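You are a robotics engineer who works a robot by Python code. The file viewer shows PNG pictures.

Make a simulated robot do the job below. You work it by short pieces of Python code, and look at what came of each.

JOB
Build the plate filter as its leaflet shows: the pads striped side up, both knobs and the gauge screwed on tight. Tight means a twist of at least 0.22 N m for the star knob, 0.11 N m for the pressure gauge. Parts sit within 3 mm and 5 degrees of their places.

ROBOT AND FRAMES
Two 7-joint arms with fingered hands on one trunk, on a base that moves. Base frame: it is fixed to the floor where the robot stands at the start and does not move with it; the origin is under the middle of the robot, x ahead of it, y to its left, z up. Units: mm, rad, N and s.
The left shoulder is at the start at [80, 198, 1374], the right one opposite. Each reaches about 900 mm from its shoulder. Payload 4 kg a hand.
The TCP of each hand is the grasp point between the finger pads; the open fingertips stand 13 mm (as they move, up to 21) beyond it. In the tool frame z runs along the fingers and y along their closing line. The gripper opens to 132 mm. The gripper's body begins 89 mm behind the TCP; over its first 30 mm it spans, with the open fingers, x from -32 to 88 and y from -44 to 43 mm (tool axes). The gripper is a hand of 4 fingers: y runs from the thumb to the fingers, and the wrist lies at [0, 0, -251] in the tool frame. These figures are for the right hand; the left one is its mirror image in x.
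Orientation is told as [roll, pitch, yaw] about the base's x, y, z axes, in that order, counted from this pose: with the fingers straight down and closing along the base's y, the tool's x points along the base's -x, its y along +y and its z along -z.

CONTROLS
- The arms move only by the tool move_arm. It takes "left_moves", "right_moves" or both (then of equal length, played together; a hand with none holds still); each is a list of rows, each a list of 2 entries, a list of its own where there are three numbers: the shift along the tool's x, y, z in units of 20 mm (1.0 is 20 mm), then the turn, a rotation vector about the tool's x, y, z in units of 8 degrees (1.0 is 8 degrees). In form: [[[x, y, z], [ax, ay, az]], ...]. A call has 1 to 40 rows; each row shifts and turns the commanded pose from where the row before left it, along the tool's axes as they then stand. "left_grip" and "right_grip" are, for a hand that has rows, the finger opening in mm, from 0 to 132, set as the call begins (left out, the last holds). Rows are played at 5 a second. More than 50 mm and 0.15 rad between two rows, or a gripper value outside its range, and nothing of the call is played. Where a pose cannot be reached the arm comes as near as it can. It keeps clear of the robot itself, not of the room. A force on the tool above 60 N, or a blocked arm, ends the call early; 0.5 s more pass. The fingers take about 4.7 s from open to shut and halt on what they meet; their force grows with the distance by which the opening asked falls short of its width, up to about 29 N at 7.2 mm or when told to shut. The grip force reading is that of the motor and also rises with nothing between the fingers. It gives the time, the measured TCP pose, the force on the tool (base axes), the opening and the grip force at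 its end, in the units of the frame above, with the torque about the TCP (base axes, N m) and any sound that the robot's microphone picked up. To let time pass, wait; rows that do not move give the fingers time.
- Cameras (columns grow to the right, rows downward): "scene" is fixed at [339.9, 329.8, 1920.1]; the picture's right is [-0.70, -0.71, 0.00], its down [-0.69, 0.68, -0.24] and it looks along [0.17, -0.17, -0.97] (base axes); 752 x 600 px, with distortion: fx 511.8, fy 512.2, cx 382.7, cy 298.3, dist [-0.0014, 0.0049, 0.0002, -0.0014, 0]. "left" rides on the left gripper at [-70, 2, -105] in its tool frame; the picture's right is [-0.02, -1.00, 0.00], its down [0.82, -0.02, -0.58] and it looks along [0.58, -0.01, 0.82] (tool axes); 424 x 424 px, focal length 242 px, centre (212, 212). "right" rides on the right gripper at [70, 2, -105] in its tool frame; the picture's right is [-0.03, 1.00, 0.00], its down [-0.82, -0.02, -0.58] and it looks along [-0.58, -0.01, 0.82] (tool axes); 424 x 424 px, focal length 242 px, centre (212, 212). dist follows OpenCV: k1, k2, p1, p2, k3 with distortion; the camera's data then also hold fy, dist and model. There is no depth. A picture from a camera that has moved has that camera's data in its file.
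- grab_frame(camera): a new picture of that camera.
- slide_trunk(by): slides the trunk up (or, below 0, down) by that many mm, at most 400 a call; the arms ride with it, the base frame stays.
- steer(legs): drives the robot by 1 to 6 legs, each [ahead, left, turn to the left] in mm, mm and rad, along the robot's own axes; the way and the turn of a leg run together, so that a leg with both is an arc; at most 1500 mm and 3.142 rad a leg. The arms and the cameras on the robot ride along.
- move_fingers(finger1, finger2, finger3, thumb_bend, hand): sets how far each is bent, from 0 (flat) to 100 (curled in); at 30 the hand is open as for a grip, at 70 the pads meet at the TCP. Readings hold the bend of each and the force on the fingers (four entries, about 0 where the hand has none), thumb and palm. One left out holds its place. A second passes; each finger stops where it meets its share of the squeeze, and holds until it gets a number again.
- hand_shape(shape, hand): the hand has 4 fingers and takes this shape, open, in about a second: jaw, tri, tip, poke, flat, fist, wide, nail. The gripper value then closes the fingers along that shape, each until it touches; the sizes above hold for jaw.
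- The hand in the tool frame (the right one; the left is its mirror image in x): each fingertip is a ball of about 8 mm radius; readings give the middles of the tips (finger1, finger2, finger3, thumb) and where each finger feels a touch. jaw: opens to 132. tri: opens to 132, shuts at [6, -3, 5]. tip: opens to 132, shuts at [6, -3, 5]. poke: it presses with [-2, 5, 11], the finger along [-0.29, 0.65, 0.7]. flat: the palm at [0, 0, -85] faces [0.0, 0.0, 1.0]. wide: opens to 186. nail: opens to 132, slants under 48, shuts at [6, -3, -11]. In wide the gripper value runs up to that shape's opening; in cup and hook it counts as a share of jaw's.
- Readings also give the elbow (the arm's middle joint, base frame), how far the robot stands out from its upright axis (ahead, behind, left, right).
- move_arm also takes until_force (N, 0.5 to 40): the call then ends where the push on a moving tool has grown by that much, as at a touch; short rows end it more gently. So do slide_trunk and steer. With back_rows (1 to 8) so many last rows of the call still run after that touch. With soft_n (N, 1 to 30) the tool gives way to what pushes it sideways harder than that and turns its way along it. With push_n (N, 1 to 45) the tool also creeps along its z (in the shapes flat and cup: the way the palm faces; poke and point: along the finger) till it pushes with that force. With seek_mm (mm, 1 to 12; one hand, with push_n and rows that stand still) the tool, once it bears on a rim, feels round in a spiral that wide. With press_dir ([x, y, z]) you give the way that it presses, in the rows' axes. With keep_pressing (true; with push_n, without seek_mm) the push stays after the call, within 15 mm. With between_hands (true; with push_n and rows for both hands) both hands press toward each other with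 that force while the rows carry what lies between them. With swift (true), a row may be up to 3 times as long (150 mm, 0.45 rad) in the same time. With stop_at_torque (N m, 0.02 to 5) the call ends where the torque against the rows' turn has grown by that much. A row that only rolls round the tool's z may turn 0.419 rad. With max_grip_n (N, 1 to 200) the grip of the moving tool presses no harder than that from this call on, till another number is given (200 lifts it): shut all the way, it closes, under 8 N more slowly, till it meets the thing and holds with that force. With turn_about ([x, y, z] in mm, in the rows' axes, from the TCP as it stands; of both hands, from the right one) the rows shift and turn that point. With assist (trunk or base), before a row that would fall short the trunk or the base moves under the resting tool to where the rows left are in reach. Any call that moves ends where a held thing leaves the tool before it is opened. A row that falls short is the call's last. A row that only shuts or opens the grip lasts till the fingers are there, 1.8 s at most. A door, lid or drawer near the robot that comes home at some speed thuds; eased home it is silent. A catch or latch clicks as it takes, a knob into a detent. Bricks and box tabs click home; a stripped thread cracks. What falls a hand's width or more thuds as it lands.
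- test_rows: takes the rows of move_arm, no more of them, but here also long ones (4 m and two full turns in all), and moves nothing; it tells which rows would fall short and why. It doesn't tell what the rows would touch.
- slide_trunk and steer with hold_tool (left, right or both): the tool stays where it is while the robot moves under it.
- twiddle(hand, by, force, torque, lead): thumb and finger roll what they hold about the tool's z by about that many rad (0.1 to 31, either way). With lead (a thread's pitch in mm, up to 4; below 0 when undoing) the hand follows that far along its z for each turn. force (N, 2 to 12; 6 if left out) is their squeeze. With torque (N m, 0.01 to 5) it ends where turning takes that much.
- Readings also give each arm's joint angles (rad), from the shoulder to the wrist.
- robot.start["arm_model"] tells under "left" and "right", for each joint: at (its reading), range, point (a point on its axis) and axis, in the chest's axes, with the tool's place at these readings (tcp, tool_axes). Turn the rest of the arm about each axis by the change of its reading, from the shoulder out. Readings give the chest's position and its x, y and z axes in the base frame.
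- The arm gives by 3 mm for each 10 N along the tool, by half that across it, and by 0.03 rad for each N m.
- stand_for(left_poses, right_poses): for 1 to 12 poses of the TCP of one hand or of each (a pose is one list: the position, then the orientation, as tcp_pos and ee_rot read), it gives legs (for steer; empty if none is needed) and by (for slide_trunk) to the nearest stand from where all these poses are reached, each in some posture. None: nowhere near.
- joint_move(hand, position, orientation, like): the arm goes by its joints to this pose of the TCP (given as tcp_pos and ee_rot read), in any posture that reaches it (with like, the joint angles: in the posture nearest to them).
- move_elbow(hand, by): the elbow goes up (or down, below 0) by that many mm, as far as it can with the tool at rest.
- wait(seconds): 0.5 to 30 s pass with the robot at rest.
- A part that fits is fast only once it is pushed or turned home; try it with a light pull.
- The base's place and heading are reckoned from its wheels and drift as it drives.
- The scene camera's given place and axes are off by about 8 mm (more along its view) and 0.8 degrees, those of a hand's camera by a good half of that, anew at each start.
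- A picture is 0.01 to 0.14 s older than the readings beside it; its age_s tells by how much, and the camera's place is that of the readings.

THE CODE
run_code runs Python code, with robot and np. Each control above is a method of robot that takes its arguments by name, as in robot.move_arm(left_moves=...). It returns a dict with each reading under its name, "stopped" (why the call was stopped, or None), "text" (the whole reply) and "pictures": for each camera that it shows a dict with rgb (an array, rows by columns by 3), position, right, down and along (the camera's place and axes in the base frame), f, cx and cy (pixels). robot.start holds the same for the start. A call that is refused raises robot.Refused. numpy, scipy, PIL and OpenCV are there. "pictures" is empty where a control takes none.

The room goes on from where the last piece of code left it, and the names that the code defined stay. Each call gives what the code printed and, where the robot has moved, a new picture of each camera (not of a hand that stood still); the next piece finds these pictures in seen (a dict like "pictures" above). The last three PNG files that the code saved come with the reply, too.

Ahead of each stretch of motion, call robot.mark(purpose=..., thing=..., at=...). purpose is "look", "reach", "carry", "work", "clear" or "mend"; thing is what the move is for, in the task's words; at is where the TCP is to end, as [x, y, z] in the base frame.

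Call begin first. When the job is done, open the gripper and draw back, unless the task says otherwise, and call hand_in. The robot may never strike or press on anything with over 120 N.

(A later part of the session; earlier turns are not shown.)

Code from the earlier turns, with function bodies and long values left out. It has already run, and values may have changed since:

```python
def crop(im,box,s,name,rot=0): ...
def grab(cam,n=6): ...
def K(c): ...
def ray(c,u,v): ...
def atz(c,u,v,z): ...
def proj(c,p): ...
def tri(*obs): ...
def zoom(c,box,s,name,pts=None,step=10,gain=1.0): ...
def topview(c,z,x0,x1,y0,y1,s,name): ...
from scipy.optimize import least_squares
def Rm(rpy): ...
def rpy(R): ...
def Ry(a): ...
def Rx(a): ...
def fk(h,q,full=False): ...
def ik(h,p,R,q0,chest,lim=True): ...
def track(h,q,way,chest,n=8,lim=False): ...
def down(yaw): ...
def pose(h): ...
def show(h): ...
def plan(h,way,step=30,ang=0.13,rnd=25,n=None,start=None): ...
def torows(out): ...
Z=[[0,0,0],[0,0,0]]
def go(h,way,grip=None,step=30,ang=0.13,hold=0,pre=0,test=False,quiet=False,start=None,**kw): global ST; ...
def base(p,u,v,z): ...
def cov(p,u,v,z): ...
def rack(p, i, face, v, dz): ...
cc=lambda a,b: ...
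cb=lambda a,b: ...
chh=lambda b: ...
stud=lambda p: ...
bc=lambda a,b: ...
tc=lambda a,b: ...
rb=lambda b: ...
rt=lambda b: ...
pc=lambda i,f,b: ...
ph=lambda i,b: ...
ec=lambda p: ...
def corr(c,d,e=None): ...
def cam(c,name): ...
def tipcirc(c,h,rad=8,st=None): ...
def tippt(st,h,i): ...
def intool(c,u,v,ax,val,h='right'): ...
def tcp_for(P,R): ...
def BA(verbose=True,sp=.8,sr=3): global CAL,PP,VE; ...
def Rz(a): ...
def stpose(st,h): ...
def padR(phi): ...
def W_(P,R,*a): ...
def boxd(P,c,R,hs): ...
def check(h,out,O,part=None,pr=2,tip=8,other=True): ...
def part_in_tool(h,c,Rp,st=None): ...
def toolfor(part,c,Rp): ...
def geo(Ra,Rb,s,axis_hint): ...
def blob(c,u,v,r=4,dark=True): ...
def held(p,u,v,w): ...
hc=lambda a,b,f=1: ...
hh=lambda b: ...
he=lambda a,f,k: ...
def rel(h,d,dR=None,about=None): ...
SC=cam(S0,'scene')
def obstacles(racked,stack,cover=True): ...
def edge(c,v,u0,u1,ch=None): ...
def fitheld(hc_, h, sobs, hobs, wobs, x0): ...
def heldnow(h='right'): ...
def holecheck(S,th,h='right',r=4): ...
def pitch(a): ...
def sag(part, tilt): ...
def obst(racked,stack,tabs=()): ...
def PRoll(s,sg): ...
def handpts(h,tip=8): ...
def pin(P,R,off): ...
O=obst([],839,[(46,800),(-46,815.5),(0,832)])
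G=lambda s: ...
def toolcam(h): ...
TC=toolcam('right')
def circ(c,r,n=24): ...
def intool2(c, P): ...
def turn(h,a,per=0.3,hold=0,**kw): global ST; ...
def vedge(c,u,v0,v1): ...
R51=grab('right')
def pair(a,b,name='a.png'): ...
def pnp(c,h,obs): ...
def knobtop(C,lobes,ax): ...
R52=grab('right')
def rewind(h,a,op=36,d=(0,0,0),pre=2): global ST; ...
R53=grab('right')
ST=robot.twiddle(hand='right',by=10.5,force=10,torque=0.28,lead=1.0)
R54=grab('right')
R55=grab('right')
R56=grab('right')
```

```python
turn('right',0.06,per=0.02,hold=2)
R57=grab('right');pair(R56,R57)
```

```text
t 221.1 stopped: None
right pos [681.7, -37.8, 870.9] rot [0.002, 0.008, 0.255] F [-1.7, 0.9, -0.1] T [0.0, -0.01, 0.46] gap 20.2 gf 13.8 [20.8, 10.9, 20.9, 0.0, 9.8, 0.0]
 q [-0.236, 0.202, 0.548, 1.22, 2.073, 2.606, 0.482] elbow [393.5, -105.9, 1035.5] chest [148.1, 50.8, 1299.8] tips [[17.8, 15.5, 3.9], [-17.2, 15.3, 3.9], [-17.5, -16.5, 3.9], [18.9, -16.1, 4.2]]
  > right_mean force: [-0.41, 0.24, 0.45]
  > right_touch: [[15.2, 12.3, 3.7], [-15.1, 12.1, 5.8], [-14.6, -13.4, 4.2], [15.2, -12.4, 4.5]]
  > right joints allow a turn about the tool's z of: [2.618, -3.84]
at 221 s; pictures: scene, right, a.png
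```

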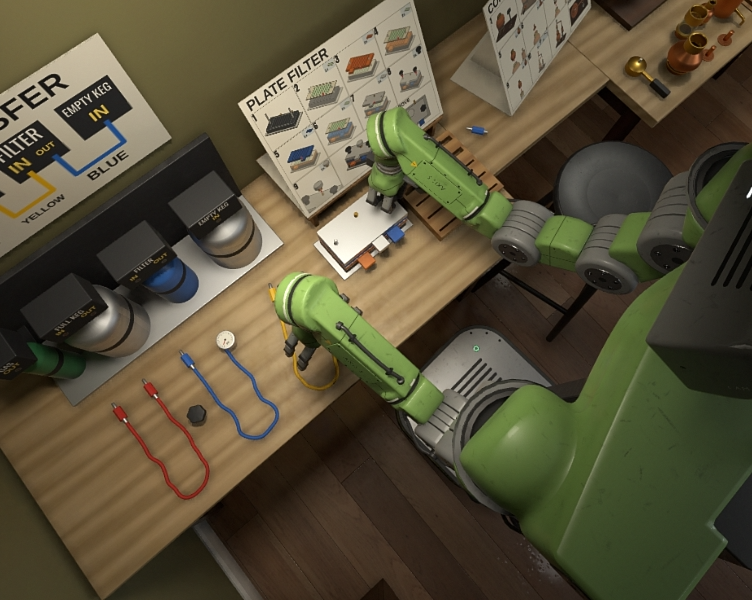

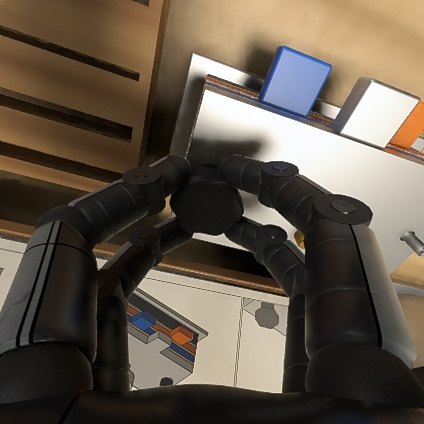

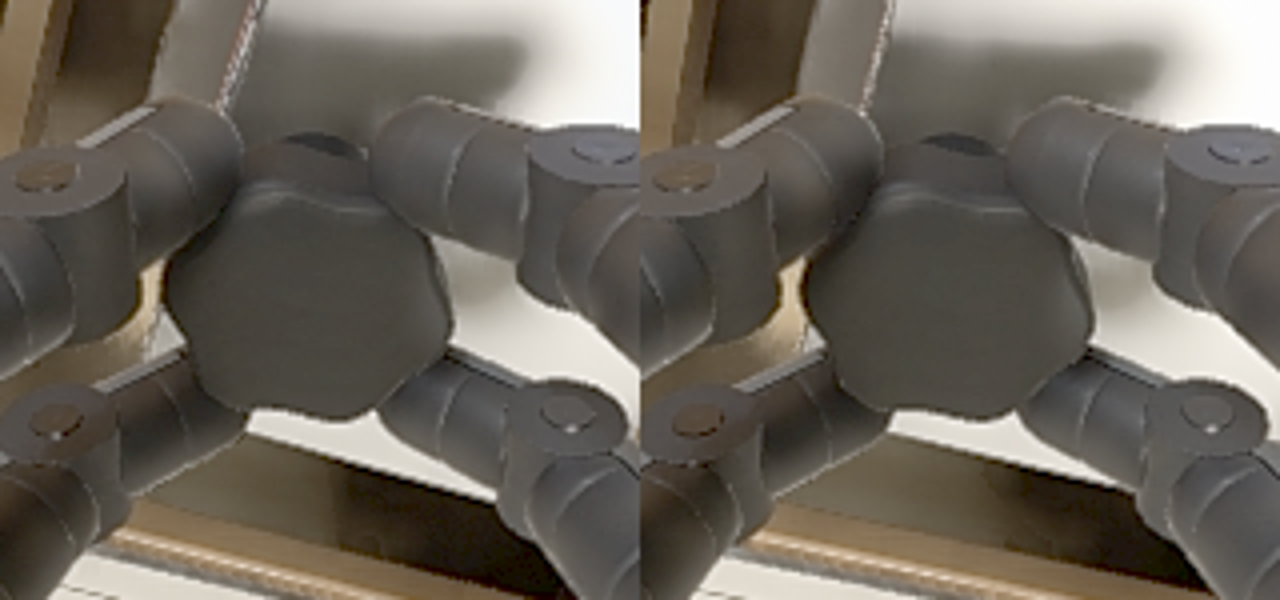

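```python
p0,Ra=pose('right');Rb=down(65);G=lambda s:geo(Ra,Rb,s,np.array([0,0,1.]))
w=[(p0+[0,0,1],G(.1),.4),(p0+[0,0,30],G(.15),15),(p0+[-25,-35,42],G(.45)),((590,-155,900),Rb)]
robot.mark(purpose='clear',thing='right star knob',at=[590,-155,900])
go('right',w,grip=70,hold=1)
R58=grab('right');S58=grab('scene',12)
zoom(R58,(100,230,300,390),6,'a.png',step=10,gain=1.7)
Q=np.array([atz(SC,*uv,793) for uv in[(199.3,404.5),(205.5,411),(202,419.7),(192.5,422.3),(186.3,415),(189.5,407)]]);K2=Q.mean(0);print(K2,np.degrees(np.arctan2(*(Q-K2).T[[1,0]])))
zoom(S58,(165,315,285,445),7,'b.png',gain=1.4,pts=proj(SC,[K2,[717,440.7,795.2]]))
```

```text
t 223.9 stopped: None
right pos [587.1, -153.5, 899.6] rot [-0.003, -0.011, 1.123] F [0.7, 0.1, -0.4] T [-0.01, 0.01, -0.01] gap 69.2 gf 0.1 [0.0, 0.0, 0.0, 0.1, 0.0, 0.1]
 q [0.021, -0.459, 1.223, 1.251, 2.019, 2.679, -0.703] elbow [291.6, -147.4, 1053.2] chest [148.3, 50.3, 1300.2] tips [[17.8, 42.6, 4.9], [-18.5, 42.6, 5.0], [-17.8, -42.5, 5.2], [17.9, -42.2, 4.6]]
  > right joints allow a turn about the tool's z of: [3.84, -2.443]
[637.6  589.72 793.  ] [ -62.07 -121.71 -178.1   119.28   55.72    3.75]
at 224 s; pictures: scene, right, a.png, b.png
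```

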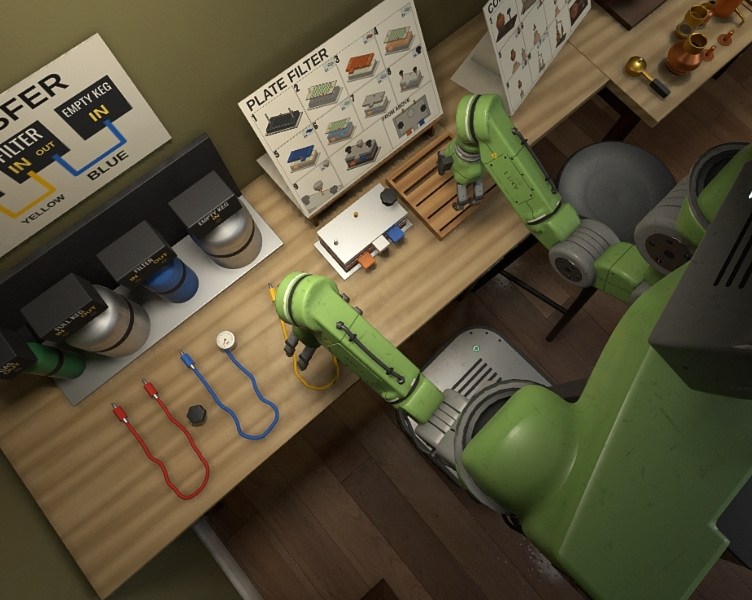

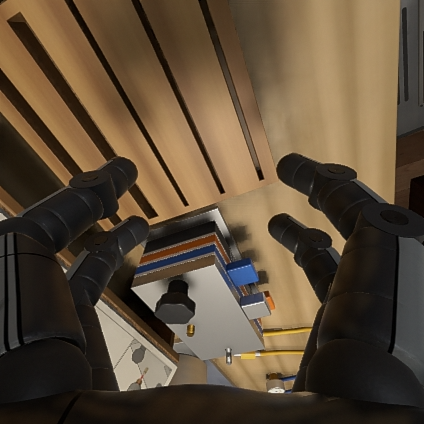

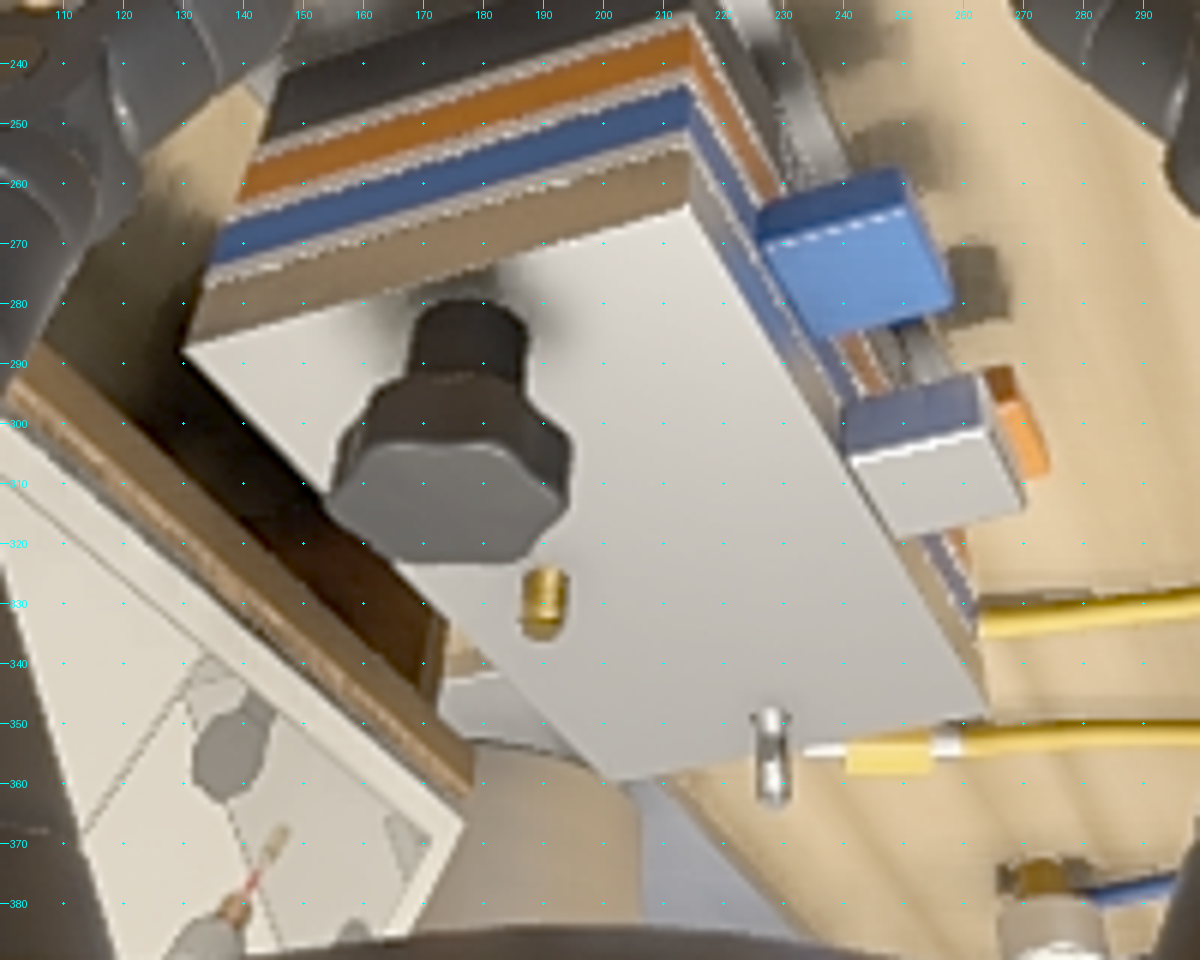

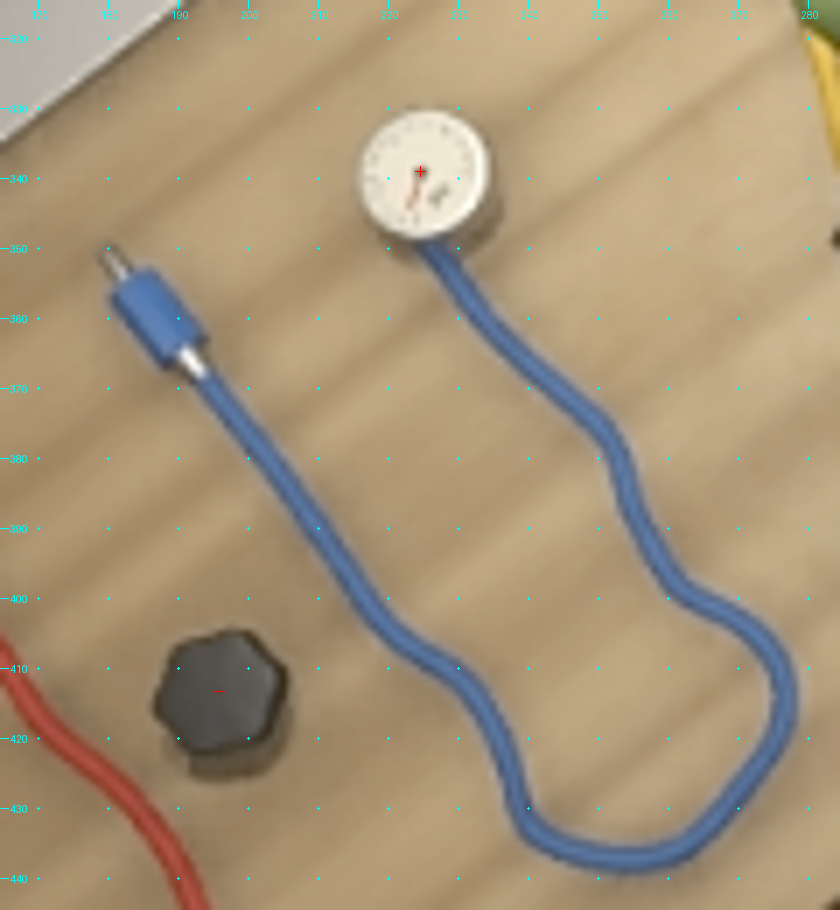

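```python
print(O)
show('left'); show('right')
print({k:v for k,v in ST.items() if k not in ('pictures','text')})
```

```text
{'table': ([700, 300, 661], array([[ 1.  ,  0.07,  0.  ],
       [-0.07,  1.  ,  0.  ],
       [ 0.  ,  0.  ,  1.  ]]), [255, 630, 100]), 'rack': (array([ 638.16, -191.7 ,  772.08]), array([[ 1.  ,  0.07,  0.  ],
       [-0.07,  1.  ,  0.  ],
       [ 0.  ,  0.  ,  1.  ]]), [104, 104, 12]), 'stack': (array([689.46,  38.82, 799.5 ]), array([[ 1.  ,  0.07,  0.  ],
       [-0.07,  1.  ,  0.  ],
       [ 0.  ,  0.  ,  1.  ]]), [50, 95, 39.5]), 'rod1': (array([694.61, 116.21, 818.  ]), array([[1., 0., 0.],
       [0., 1., 0.],
       [0., 0., 1.]]), [4, 4, 40]), 'rod-1': (array([684.31, -38.57, 818.  ]), array([[1., 0., 0.],
       [0., 1., 0.],
       [0., 0., 1.]]), [4, 4, 40]), 'stud': (array([711.31,  37.37, 840.  ]), array([[1., 0., 0.],
       [0., 1., 0.],
       [0., 0., 1.]]), [5, 5, 11]), 'knob': ([487, -100, 777], array([[1., 0., 0.],
       [0., 1., 0.],
       [0., 0., 1.]]), [19, 19, 16]), 'leaflet': (array([842.38, -91.49, 975.42]), array([[ 0.87,  0.07,  0.48],
       [-0.06,  1.  , -0.03],
       [-0.48,  0.  ,  0.88]]), [4, 210, 152]), 'stab46': (array([628.36,  88.99, 800.  ]), array([[ 1.  ,  0.07,  0.  ],
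       [-0.07,  1.  ,  0.  ],
       [ 0.  ,  0.  ,  1.  ]]), [15, 15, 6]), 'stab-46': (array([622.25,  -2.8 , 815.5 ]), array([[ 1.  ,  0.07,  0.  ],
       [-0.07,  1.  ,  0.  ],
       [ 0.  ,  0.  ,  1.  ]]), [15, 15, 6]), 'stab0': (array([625.3 ,  43.09, 832.  ]), array([[ 1.  ,  0.07,  0.  ],
       [-0.07,  1.  ,  0.  ],
       [ 0.  ,  0.  ,  1.  ]]), [15, 15, 6])}
t 223.9 stopped: None
left pos [541.5, 283.2, 952.4] rot [0.002, 0.001, -0.002] F [0.6, -0.2, 0.2] T [0.02, 0.0, -0.01] gap 132.1 gf 0.1 [0.0, 0.1, 0.0, 0.1, 0.0, 0.0]
 q [0.112, -0.796, 1.63, 1.213, 1.243, -2.806, 2.702] elbow [255.3, 248.6, 1095.7] chest [148.3, 50.3, 1300.2] tips [[-17.7, 73.7, 4.9], [17.6, 74.0, 5.1], [18.2, -74.1, 5.0], [-17.7, -73.9, 5.8]]
t 223.9 stopped: None
right pos [587.1, -153.5, 899.6] rot [-0.003, -0.011, 1.123] F [0.7, 0.1, -0.4] T [-0.01, 0.01, -0.01] gap 69.2 gf 0.1 [0.0, 0.0, 0.0, 0.1, 0.0, 0.1]
 q [0.021, -0.459, 1.223, 1.251, 2.019, 2.679, -0.703] elbow [291.6, -147.4, 1053.2] chest [148.3, 50.3, 1300.2] tips [[17.8, 42.6, 4.9], [-18.5, 42.6, 5.0], [-17.8, -42.5, 5.2], [17.9, -42.2, 4.6]]
  > right joints allow a turn about the tool's z of: [3.84, -2.443]
{'stopped': None, 'time_s': 223.9, 'left_tcp_pos': [541.5, 283.2, 952.4], 'left_ee_rot': [0.002, 0.001, -0.002], 'left_wrist_force': [0.6, -0.2, 0.2], 'left_torque': [0.02, 0.0, -0.01], 'left_finger_gap': 132.1, 'left_finger_force': 0.1, 'left_shape': 'jaw', 'left_bend': [30.0, 30.0, 30.0, 30.0], 'left_finger forces': [0.0, 0.1, 0.0, 0.1, 0.0, 0.0], 'left_fingertips': [[-17.7, 73.7, 4.9], [17.6, 74.0, 5.1], [18.2, -74.1, 5.0], [-17.7, -73.9, 5.8]], 'left_joint angles': [0.112, -0.796, 1.63, 1.213, 1.243, -2.806, 2.702], 'left_elbow': [255.3, 248.6, 1095.7], 'right_tcp_pos': [587.1, -153.5, 899.6], 'right_ee_rot':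 [-0.003, -0.011, 1.123], 'right_wrist_force': [0.7, 0.1, -0.4], 'right_torque': [-0.01, 0.01, -0.01], 'right_finger_gap': 69.2, 'right_finger_force': 0.1, 'right_shape': 'tip', 'right_bend': [49.0, 49.0, 49.0, 49.0], 'right_finger forces': [0.0, 0.0, 0.0, 0.1, 0.0, 0.1], 'right_fingertips': [[17.8, 42.6, 4.9], [-18.5, 42.6, 5.0], [-17.8, -42.5, 5.2], [17.9, -42.2, 4.6]], 'right_joint angles': [0.021, -0.459, 1.223, 1.251, 2.019, 2.679, -0.703], 'right_elbow': [291.6, -147.4, 1053.2], "right joints allow a turn about the tool's z of": [3.84, -2.443], 'trunk travel left (down, up)': [-710.0, 130.0], 'robot x, y, heading': [144.4, 49.9, 0.001], 'stands out': [518.0, 275.0, 317.0, 293.0], 'chest position': [148.3, 50.3, 1300.2], 'chest axes': [[1.0, -0.0009, -0.0013], [0.0009, 1.0, 0.0], [0.0013, 0.0, 1.0]]}
at 224 s; pictures: none, as the robot has not moved
```

```python
print(CAL)
s=grab('scene',4);l=grab('left',4);r=grab('right',4)
from PIL import Image
Image.fromarray(s['rgb'].astype(np.uint8)).resize((1504,1200),Image.BICUBIC).save('a.png')
Image.fromarray(np.hstack([l['rgb'],r['rgb']]).astype(np.uint8)).resize((1696,848),Image.BICUBIC).save('b.png')
```

```text
{'scene': array([-4.48,  1.06, -9.06,  5.79, 11.87,  1.09]), 'right': array([ 1.79, -0.7 ,  0.1 , -1.15,  8.08, -5.18]), 'left': array([-2.26, -1.08, -0.69, -2.11, -3.49, -6.85])}
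at 224 s; pictures: a.png, b.png
```

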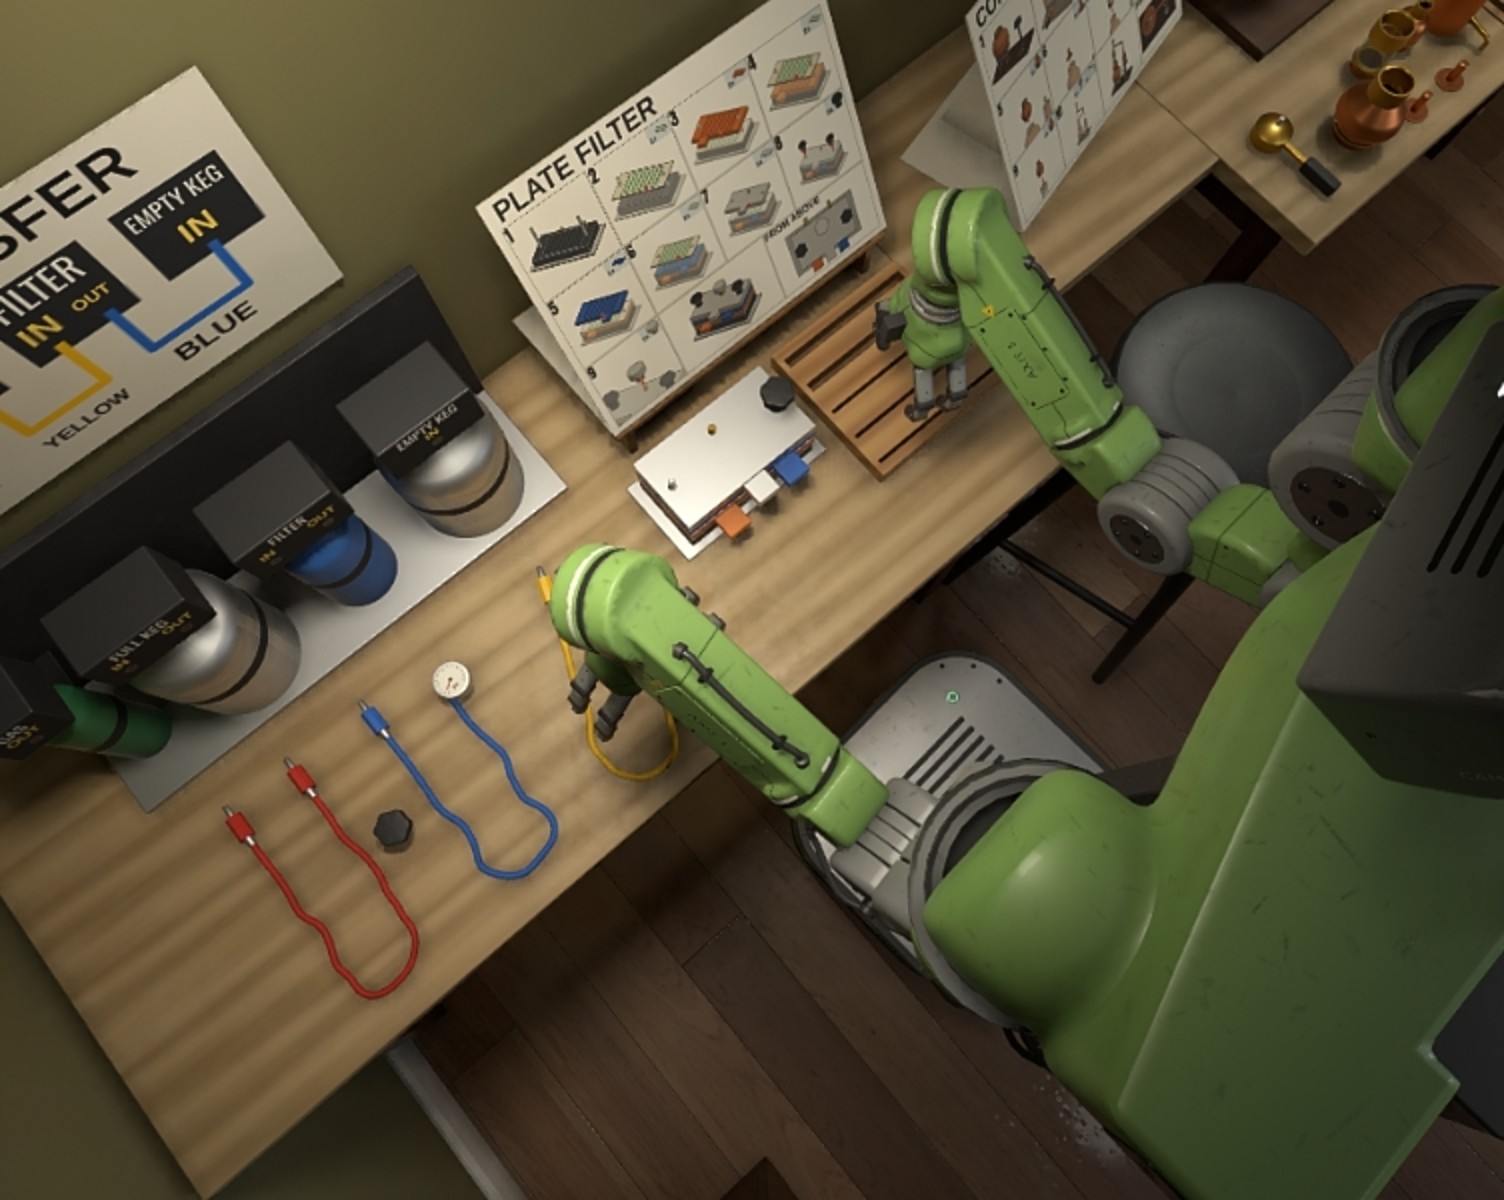

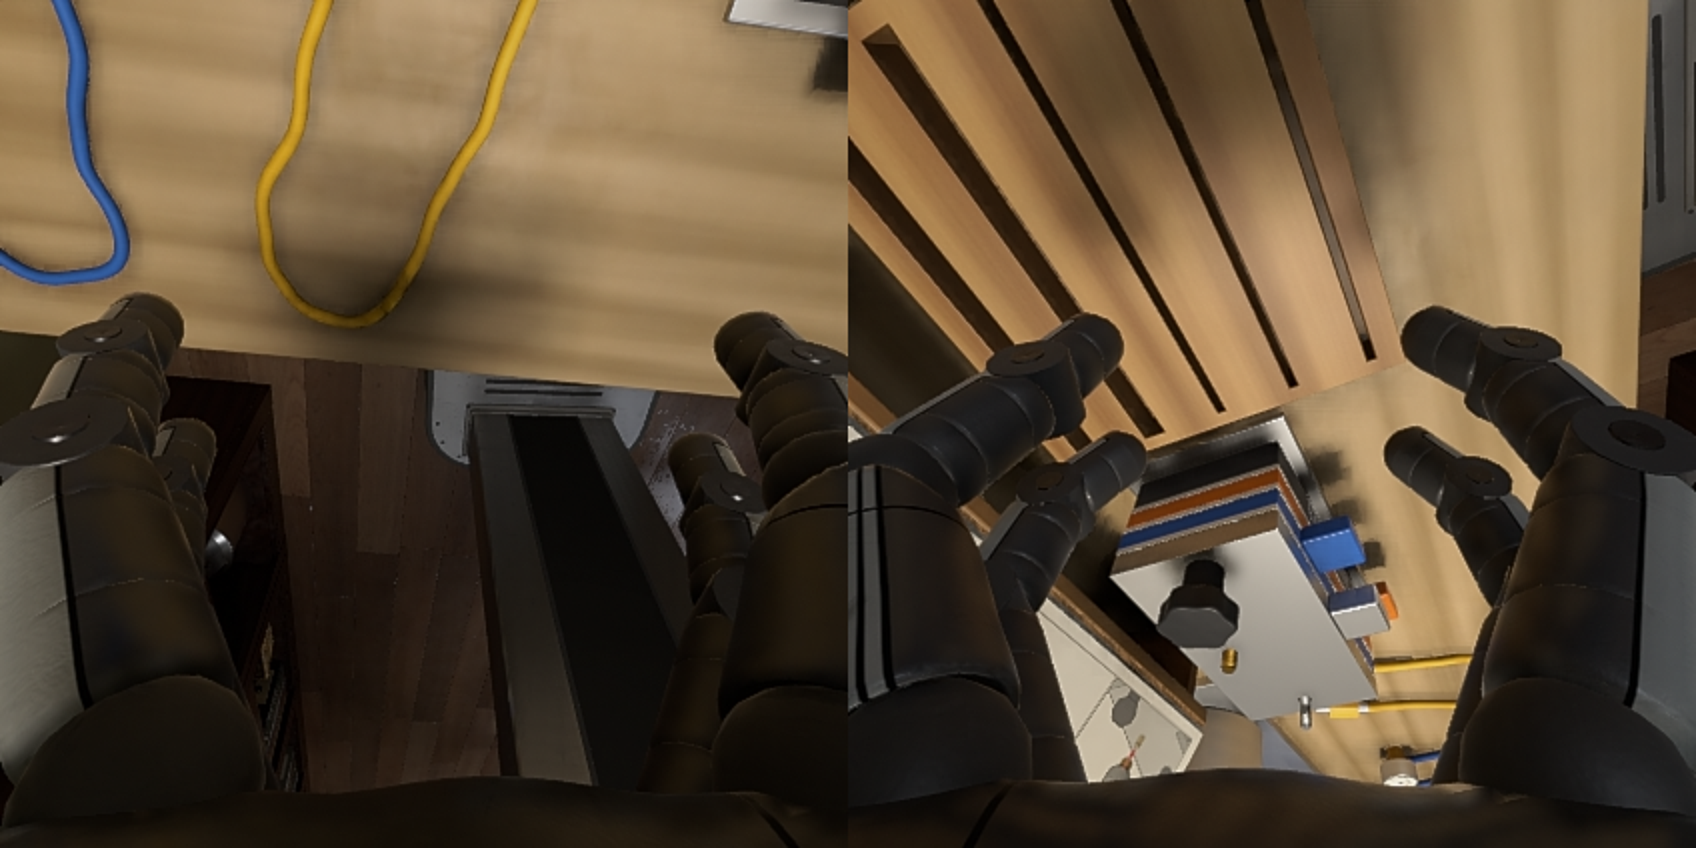

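```python
L0=l;STL0=dict(ST);LV=[(L0,STL0)]
TL=toolcam('left')
def ballpts(C,c,r=8,n=20):
    c=np.array(c,float);d=c-C['position'];D=np.linalg.norm(d);d/=D
    a=np.cross(d,[0,1,0.1]);a/=np.linalg.norm(a);b=np.cross(d,a)
    rr=r*np.sqrt(1-(r/D)**2);cc=c-d*r*r/D
    return proj(C,[cc+rr*(np.cos(t)*a+np.sin(t)*b) for t in np.linspace(0,2*np.pi,n,endpoint=False)])
tips=[[-18,74,5],[18,74,5],[18,-74,5],[-18,-74,5]]
P=np.vstack([ballpts(TL,t) for t in tips])
zoom(L0,(30,130,130,260),7,'a.png',P,gain=1.8);zoom(L0,(320,140,420,270),7,'b.png',P,gain=1.8)
A=Image.open('a.png');B=Image.open('b.png');Image.fromarray(np.hstack([np.array(A),np.array(B)])).save('a.png')
zoom(s,(170,315,260,440),8,'b.png',np.vstack([proj(SC,circ([*K2[:2],793],20)),proj(SC,circ([717,440.7,794.5],21))]),gain=1.5)
zoom(r,(250,355,310,400),14,'c.png',gain=1.2)
print(K2,TL['position'])
```

```text
[ -68.89    1.65 -104.77] [0. 0. 0.]
[637.6  589.72 793.  ] [ -71.22    4.3  -104.94]
at 224 s; pictures: a.png, b.png, c.png
```

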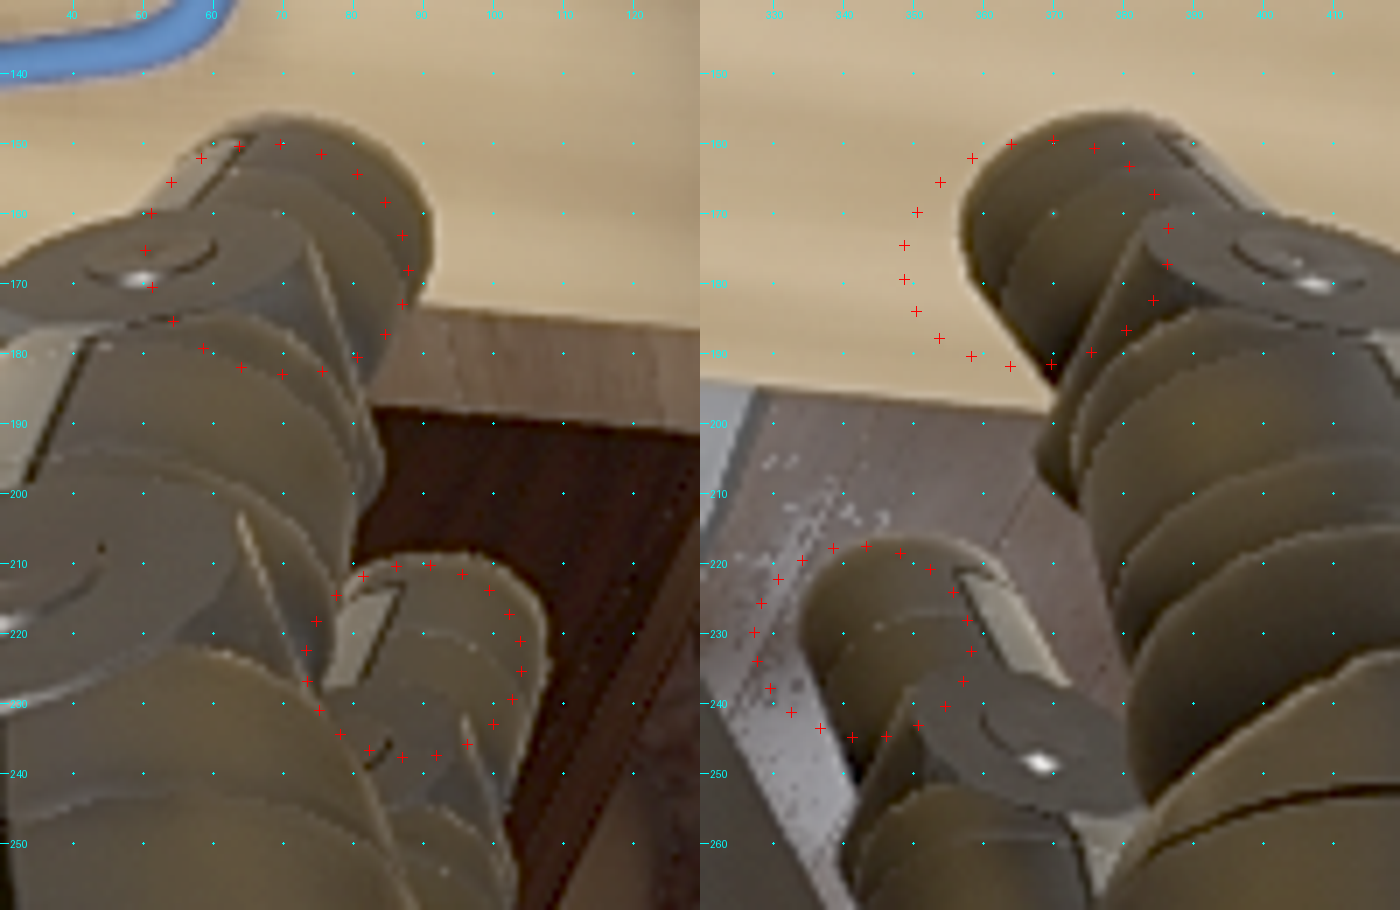

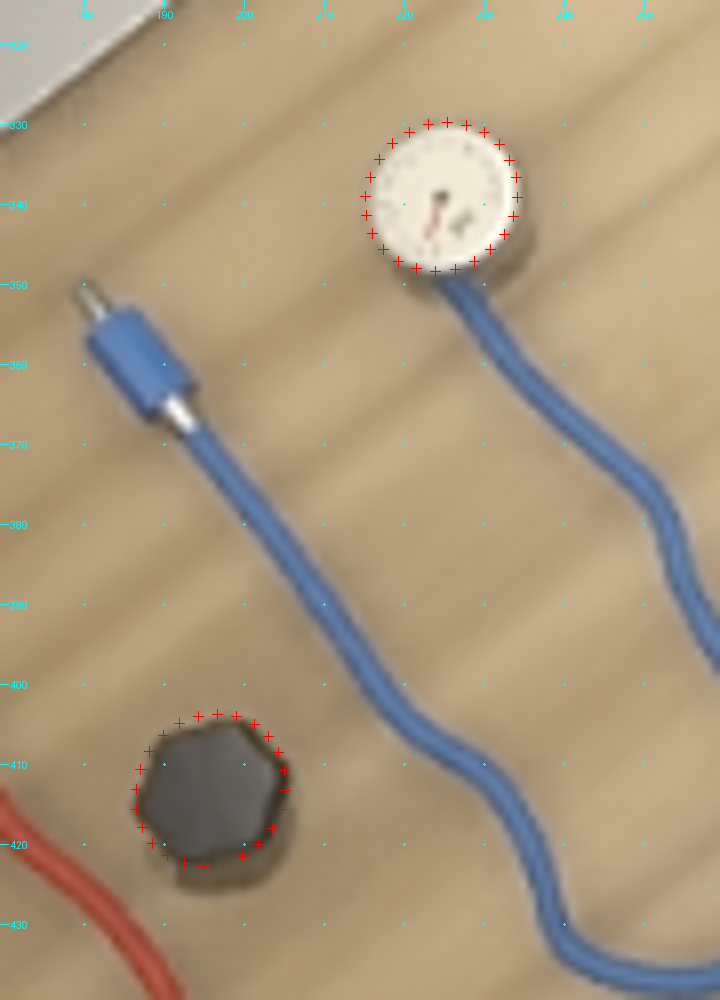

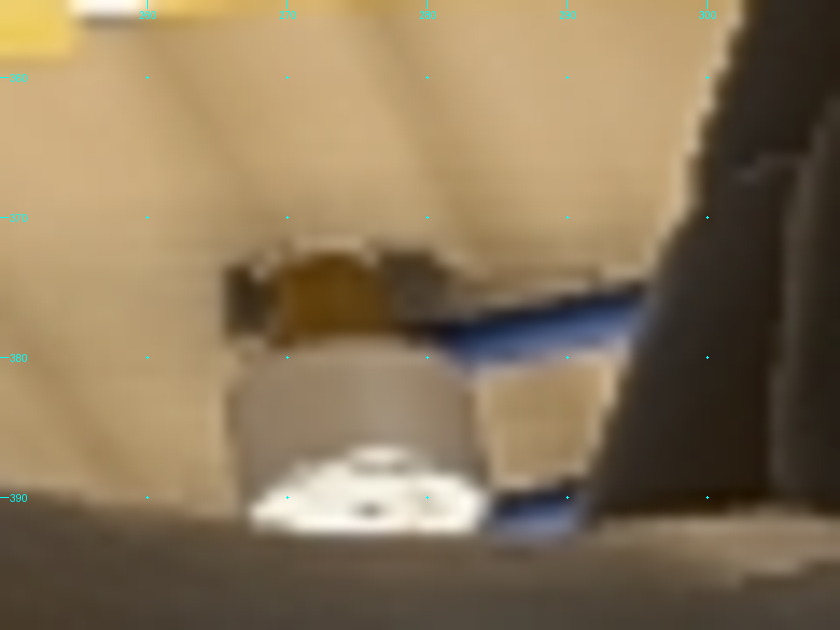

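```python
def ext(C,t,side,r=8):
    P=ballpts(C,t,r,180);return np.array([P[:,0].max() if side>0 else P[:,0].min(),P[:,1].min()])
R0p=robot.start['pictures']['right']
P=np.vstack([ballpts(TC,t) for t in tips])
zoom(R0p,(20,130,120,260),7,'a.png',P,gain=1.8);zoom(R0p,(310,130,410,260),7,'b.png',P,gain=1.8)
A=Image.open('a.png');B=Image.open('b.png');Image.fromarray(np.hstack([np.array(A),np.array(B)])).save('b.png')
obsT=[([-18,74,5],1,(91.5,146.2)),([18,74,5],1,(107.8,208.2)),([-18,-74,5],-1,(356.5,155.2)),([18,-74,5],-1,(333.6,216))]
def f(x):
    C=corr(TL,x[:6]);return np.concatenate([(ext(C,t,sd,x[6])-uv)/.4 for t,sd,uv in obsT]+[x[:3]/3,x[3:6]/6,[(x[6]-8)/.3]])
so=least_squares(f,[0,0,0,0,0,0,8]);print(so.x,so.fun)
TL2=corr(TL,so.x[:6]);print(TL2['position'],proj(TL2,[0,0,0]))
O.pop('knob',None)
O['knobR']=(np.array([684.3,-38.6,857]),np.eye(3),[20,20,17])
for uv in [(283,244),(75,405),(243,196)]: print(atz(SC,*uv,768))
for uv,z in [((250,262),790),((140,350),790),((190,298),790)]: print(atz(SC,*uv,z))
w=[([K2[0],K2[1],862],down(-30))]
check('left',plan('left',w),O,tip=50)
go('left',w+[([K2[0],K2[1],792],down(-30)),([K2[0],K2[1],900],down(-30)),([694.6,116.2,920],down(-25))],test=True,step=45)
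```

```text
[-2.18  1.12  2.65  1.76 -4.27  0.45  8.31] [ 0.14  0.16 -0.53 -0.19 -0.15  1.02  0.49 -1.19 -0.73  0.37  0.88  0.29 -0.71  0.08  1.03]
[ -68.71    6.41 -103.45] [223.2  205.03]
[804.04 194.44 768.  ]
[844.11 771.82 768.  ]
[965.48 180.65 768.  ]
[815.87 281.52 790.  ]
[831.37 590.33 790.  ]
[846.31 435.62 790.  ]
0 [542. 283. 952.]  hand:stack 161 [ 0.11 -0.79  1.63  1.21  1.24 -2.81  2.7 ] 0.0
1 [550. 309. 945.]  hand:stack 169 [ 0.18 -0.7   1.55  1.2   1.25 -2.82  2.6 ] 0.0
2 [558. 334. 937.]  hand:table 163 [ 0.25 -0.61  1.46  1.19  1.26 -2.82  2.49] 0.0
3 [566. 360. 930.]  hand:table 156 [ 0.32 -0.51  1.37  1.19  1.26 -2.83  2.38] 0.0
4 [574. 385. 922.]  hand:table 148 [ 0.37 -0.4   1.27  1.18  1.26 -2.82  2.28] 0.0
5 [582. 411. 915.]  hand:table 141 [ 0.43 -0.29  1.16  1.18  1.24 -2.81  2.17] 0.0
6 [590. 436. 907.]  hand:table 133 [ 0.48 -0.18  1.04  1.18  1.22 -2.78  2.05] 0.0
7 [598. 462. 900.]  hand:table 126 [ 0.52 -0.07  0.92  1.18  1.18 -2.74  1.93] 0.0
8 [606. 488. 892.]  hand:table 118 [ 0.56  0.04  0.8   1.17  1.13 -2.68  1.79] 0.0
9 [614. 513. 885.]  hand:table 111 [ 0.6   0.15  0.68  1.14  1.07 -2.61  1.65] 0.0
10 [622. 539. 877.]  hand:table 103 [ 0.63  0.26  0.57  1.11  1.   -2.52  1.5 ] 0.0
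11 [630. 564. 870.]  hand:table 96 [ 0.66  0.38  0.46  1.05  0.93 -2.42  1.35] 0.0
12 [638. 590. 862.]  hand:table 88 [ 0.69  0.49  0.36  0.97  0.85 -2.31  1.2 ] 0.0
22 left hand would fall short: row 1, 2, 3, 4, 5, 6, 7, 8, 10, 11, 12, 22 (row 1: the arm would meet the robot's body; short by 42.0 mm and 0.07 rad; another posture of the arm reaches the last pose; with assist the robot looks for a place from which the rows are in reach)
left fingertips at the last pose, as now bent (base frame): [[741.0, 176.0, 917.0], [708.0, 191.0, 917.0], [646.0, 57.0, 916.0], [678.0, 42.0, 916.0]]
at 224 s; pictures: scene, a.png, b.png
```

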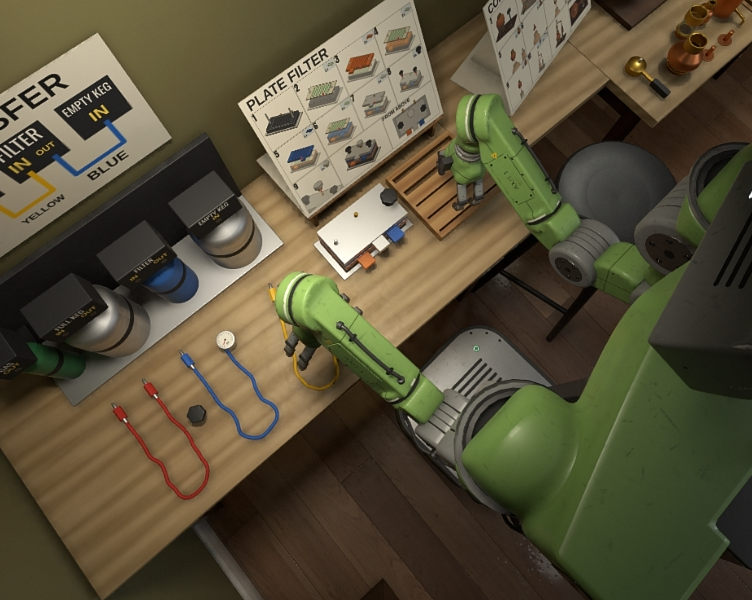

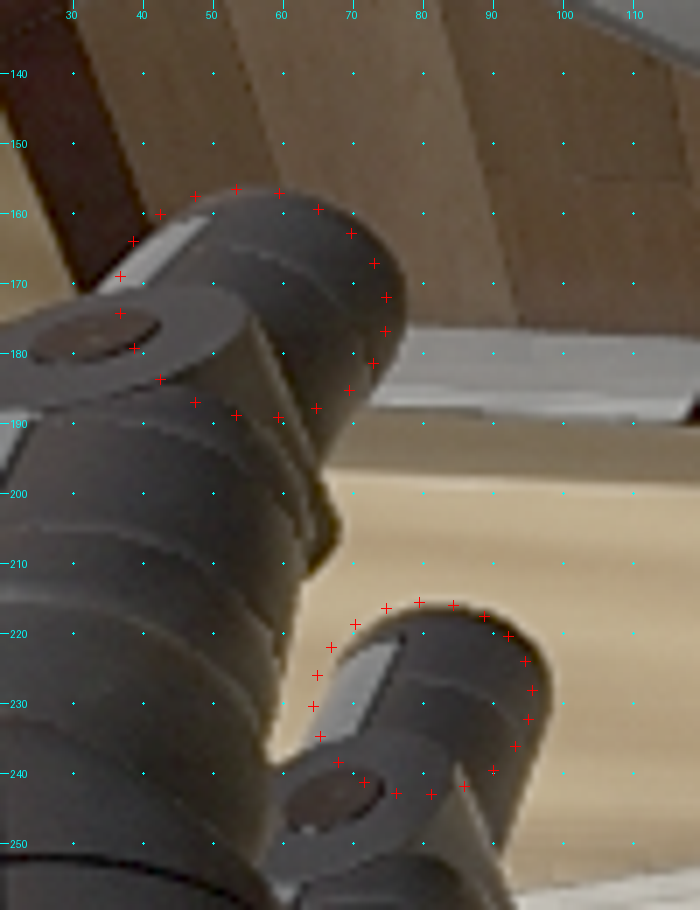

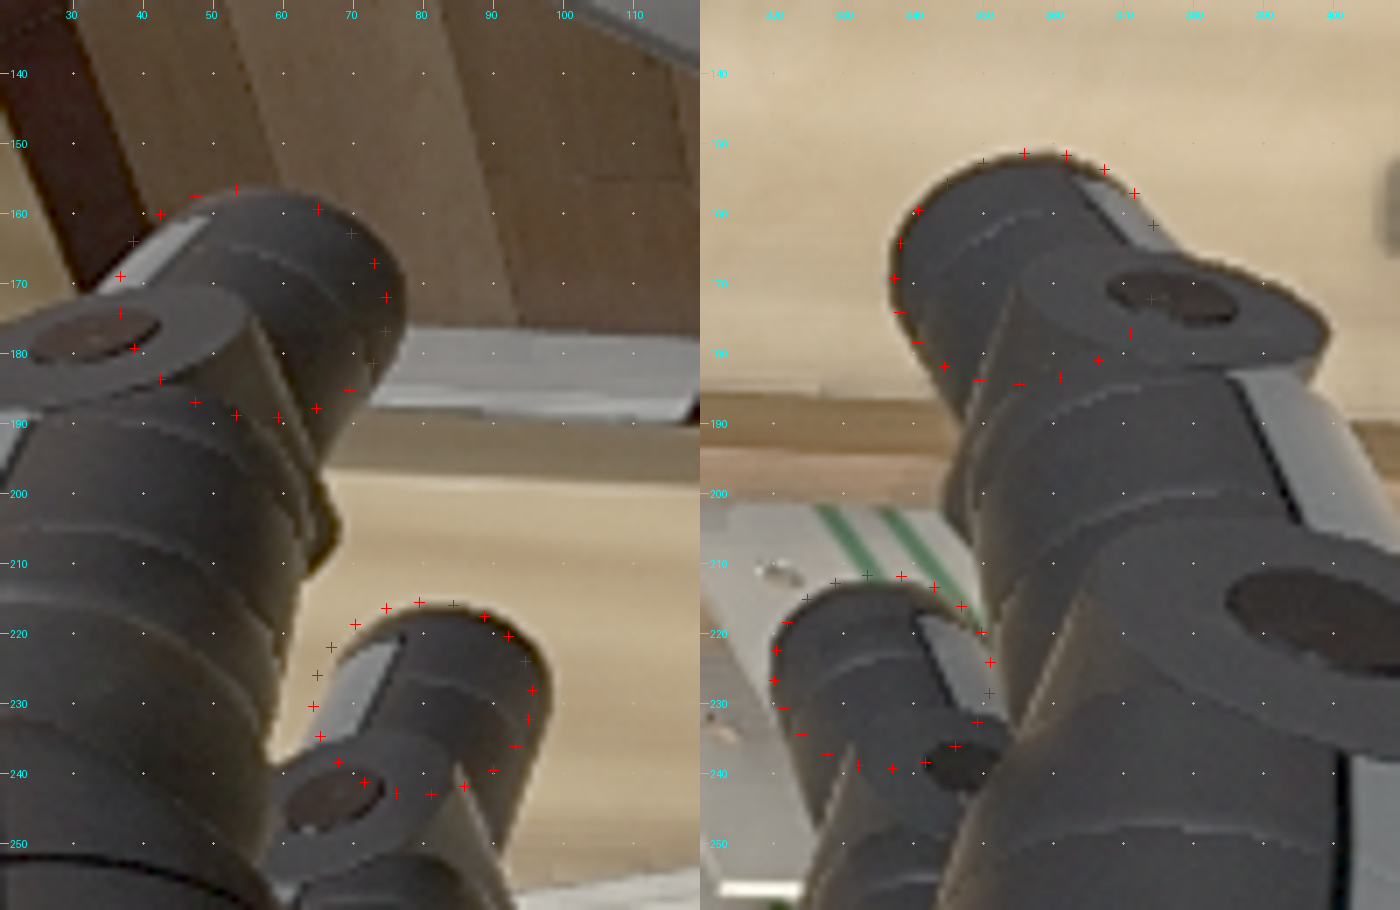

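```python
print([(j['range']) for j in robot.start['arm_model']['left']['joints']] if 'joints' in robot.start['arm_model']['left'] else robot.start['arm_model']['left'])
A_=([K2[0],K2[1],862],down(-30))
for nm,w,st in [('direct30',[A_],30),('direct15',[A_],15),('y only',[rel('left',[0,60,0])],20),('x only',[rel('left',[60,0,0])],20),('z-',[rel('left',[0,0,-60])],20),('z+',[rel('left',[0,0,60])],20),('yaw-',[rel('left',[0,0,0],Rz(-20))],20),
   ('fw first',[([610,330,950],down(-5)),A_],30),('level',[([630,500,950],down(-25)),A_],30)]:
    print(nm);go('left',w,test=True,step=st)
```

```text
{'at': [0.11345, -0.81507, 1.66068, 1.1945, 1.21597, -2.77647, 2.67332], 'range': [[-1.8675, 1.8675], [-1.15192, 2.16421], [-0.45379, 1.65806], [0.03491, 2.56563], [-2.86234, 2.86234], [-2.86234, 2.86234], [-3.00197, 3.00197]], 'point': [[78.0, 198.2, 100.2], [78.1, 198.2, 0.2], [-43.2, 184.3, -115.2], [105.6, 201.2, -199.4], [208.3, 212.9, -187.3], [392.0, 233.9, -93.3], [392.2, 233.9, -163.3]], 'axis': [[-0.0014, 0.0005, 1.0], [0.1131, -0.9936, 0.0006], [0.1131, -0.9936, 0.0006], [0.1131, -0.9936, 0.0006], [-0.8856, -0.1011, -0.4532], [-0.7746, -0.3907, 0.4973], [-0.0033, -0.0008, 1.0]], 'slides': [False, False, False, False, False, False, False], 'tcp': [392.8, 234.1, -344.6], 'tool_axes': [[-1.0, 0.0008, -0.0033], [0.0008, 1.0, 0.0008], [0.0033, 0.0008, -1.0]]}
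direct30
12 left hand would fall short: row 1, 2, 3, 4, 5, 6, 7, 8, 9, 10, 11, 12 (row 1: the arm would meet the robot's body; short by 25.0 mm and 0.035 rad; another posture of the arm reaches the last pose; with assist the robot looks for a place from which the rows are in reach)
left fingertips at the last pose, as now bent (base frame): [[689.0, 645.0, 858.0], [657.0, 663.0, 858.0], [584.0, 535.0, 858.0], [615.0, 517.0, 858.0]]
direct15
23 left hand would fall short: row 1, 2, 3, 4, 5, 6, 7, 8, 9, 10, 11, 12, 13, 14, 15, 16, 17, 18, 19, 20, 21, 22, 23 (row 1: the arm would meet the robot's body; short by 12.0 mm and 0.017 rad; another posture of the arm reaches the last pose; with assist the robot looks for a place from which the rows are in reach)
left fingertips at the last pose, as now bent (base frame): [[689.0, 645.0, 859.0], [657.0, 663.0, 859.0], [583.0, 535.0, 859.0], [615.0, 517.0, 859.0]]
y only
3 left hand would fall short: row 1, 2, 3 (row 1: the arm would meet the robot's body; short by 19.0 mm and 0.0 rad; another posture of the arm reaches the last pose; with assist the robot looks for a place from which the rows are in reach)
left fingertips at the last pose, as now bent (base frame): [[558.0, 417.0, 949.0], [522.0, 417.0, 949.0], [522.0, 269.0, 948.0], [558.0, 269.0, 948.0]]
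x only
3 every row is in reach
left fingertips at the last pose, as now bent (base frame): [[618.0, 357.0, 949.0], [582.0, 357.0, 949.0], [582.0, 209.0, 948.0], [618.0, 209.0, 948.0]]
z-
3 every row is in reach
left fingertips at the last pose, as now bent (base frame): [[558.0, 357.0, 889.0], [522.0, 357.0, 889.0], [522.0, 209.0, 888.0], [558.0, 209.0, 888.0]]
z+
3 left hand would fall short: row 1, 2, 3 (row 1: joint 3, 6 at its end (1 is at the shoulder); short by 11.0 mm and 0.0 rad; the last pose is in reach with the trunk moved by 50.0 mm; with assist the robot looks for a place from which the rows are in reach)
left fingertips at the last pose, as now bent (base frame): [[558.0, 357.0, 1009.0], [522.0, 357.0, 1009.0], [522.0, 209.0, 1008.0], [558.0, 209.0, 1008.0]]
yaw-
3 every row is in reach
left fingertips at the last pose, as now bent (base frame): [[582.0, 347.0, 949.0], [548.0, 359.0, 949.0], [498.0, 220.0, 948.0], [531.0, 208.0, 948.0]]
fw first
12 left hand would fall short: row 1, 2, 3, 4, 5, 6, 7, 8, 9, 10, 11, 12 (row 1: the arm would meet the robot's body; short by 24.0 mm and 0.017 rad; another posture of the arm reaches the last pose; with assist the robot looks for a place from which the rows are in reach)
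left fingertips at the last pose, as now bent (base frame): [[689.0, 645.0, 858.0], [657.0, 663.0, 858.0], [583.0, 535.0, 858.0], [615.0, 517.0, 858.0]]
level
13 left hand would fall short: row 1, 2, 3, 4, 5, 6, 7, 8, 9, 10, 11, 12, 13 (row 1: the arm would meet the robot's body; short by 25.0 mm and 0.052 rad; another posture of the arm reaches the last pose; with assist the robot looks for a place from which the rows are in reach)
left fingertips at the last pose, as now bent (base frame): [[689.0, 645.0, 858.0], [657.0, 663.0, 858.0], [583.0, 535.0, 858.0], [615.0, 517.0, 858.0]]
at 224 s; pictures: scene
```

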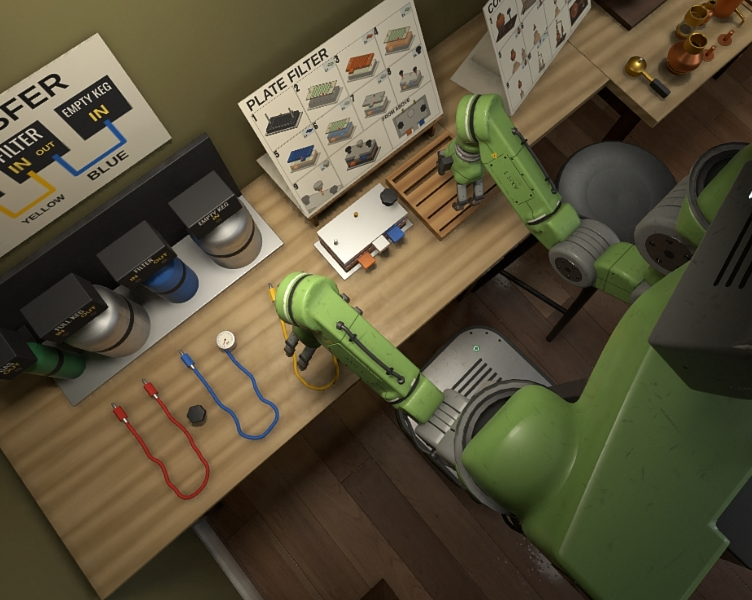

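```python
for nm,w,st in [('a',[([600,281,925],down(-5)),A_],30),('b',[([630,281,915],down(-8)),A_],30),('c',[([620,283,915],down(-8)),([650,330,900],down(-12)),A_],30)]:
    print(nm);go('left',w,test=True,step=st)
print('back');go('left',[([630,281,915],down(-8)),A_,([K2[0],K2[1],792],down(-30)),([K2[0],K2[1],860],down(-30)),([690,300,915],down(-25)),([694.6,116.2,915],down(-25))],test=True,step=35)
```

```text
a
13 every row is in reach
left fingertips at the last pose, as now bent (base frame): [[688.0, 645.0, 859.0], [657.0, 663.0, 858.0], [583.0, 535.0, 858.0], [615.0, 517.0, 858.0]]
b
14 every row is in reach
left fingertips at the last pose, as now bent (base frame): [[688.0, 645.0, 858.0], [657.0, 663.0, 858.0], [583.0, 535.0, 858.0], [614.0, 517.0, 858.0]]
c
14 every row is in reach
left fingertips at the last pose, as now bent (base frame): [[689.0, 645.0, 858.0], [657.0, 663.0, 858.0], [583.0, 535.0, 858.0], [615.0, 517.0, 858.0]]
back
30 every row is in reach
left fingertips at the last pose, as now bent (base frame): [[741.0, 176.0, 911.0], [708.0, 191.0, 911.0], [645.0, 57.0, 911.0], [678.0, 41.0, 911.0]]
at 224 s; pictures: scene
```

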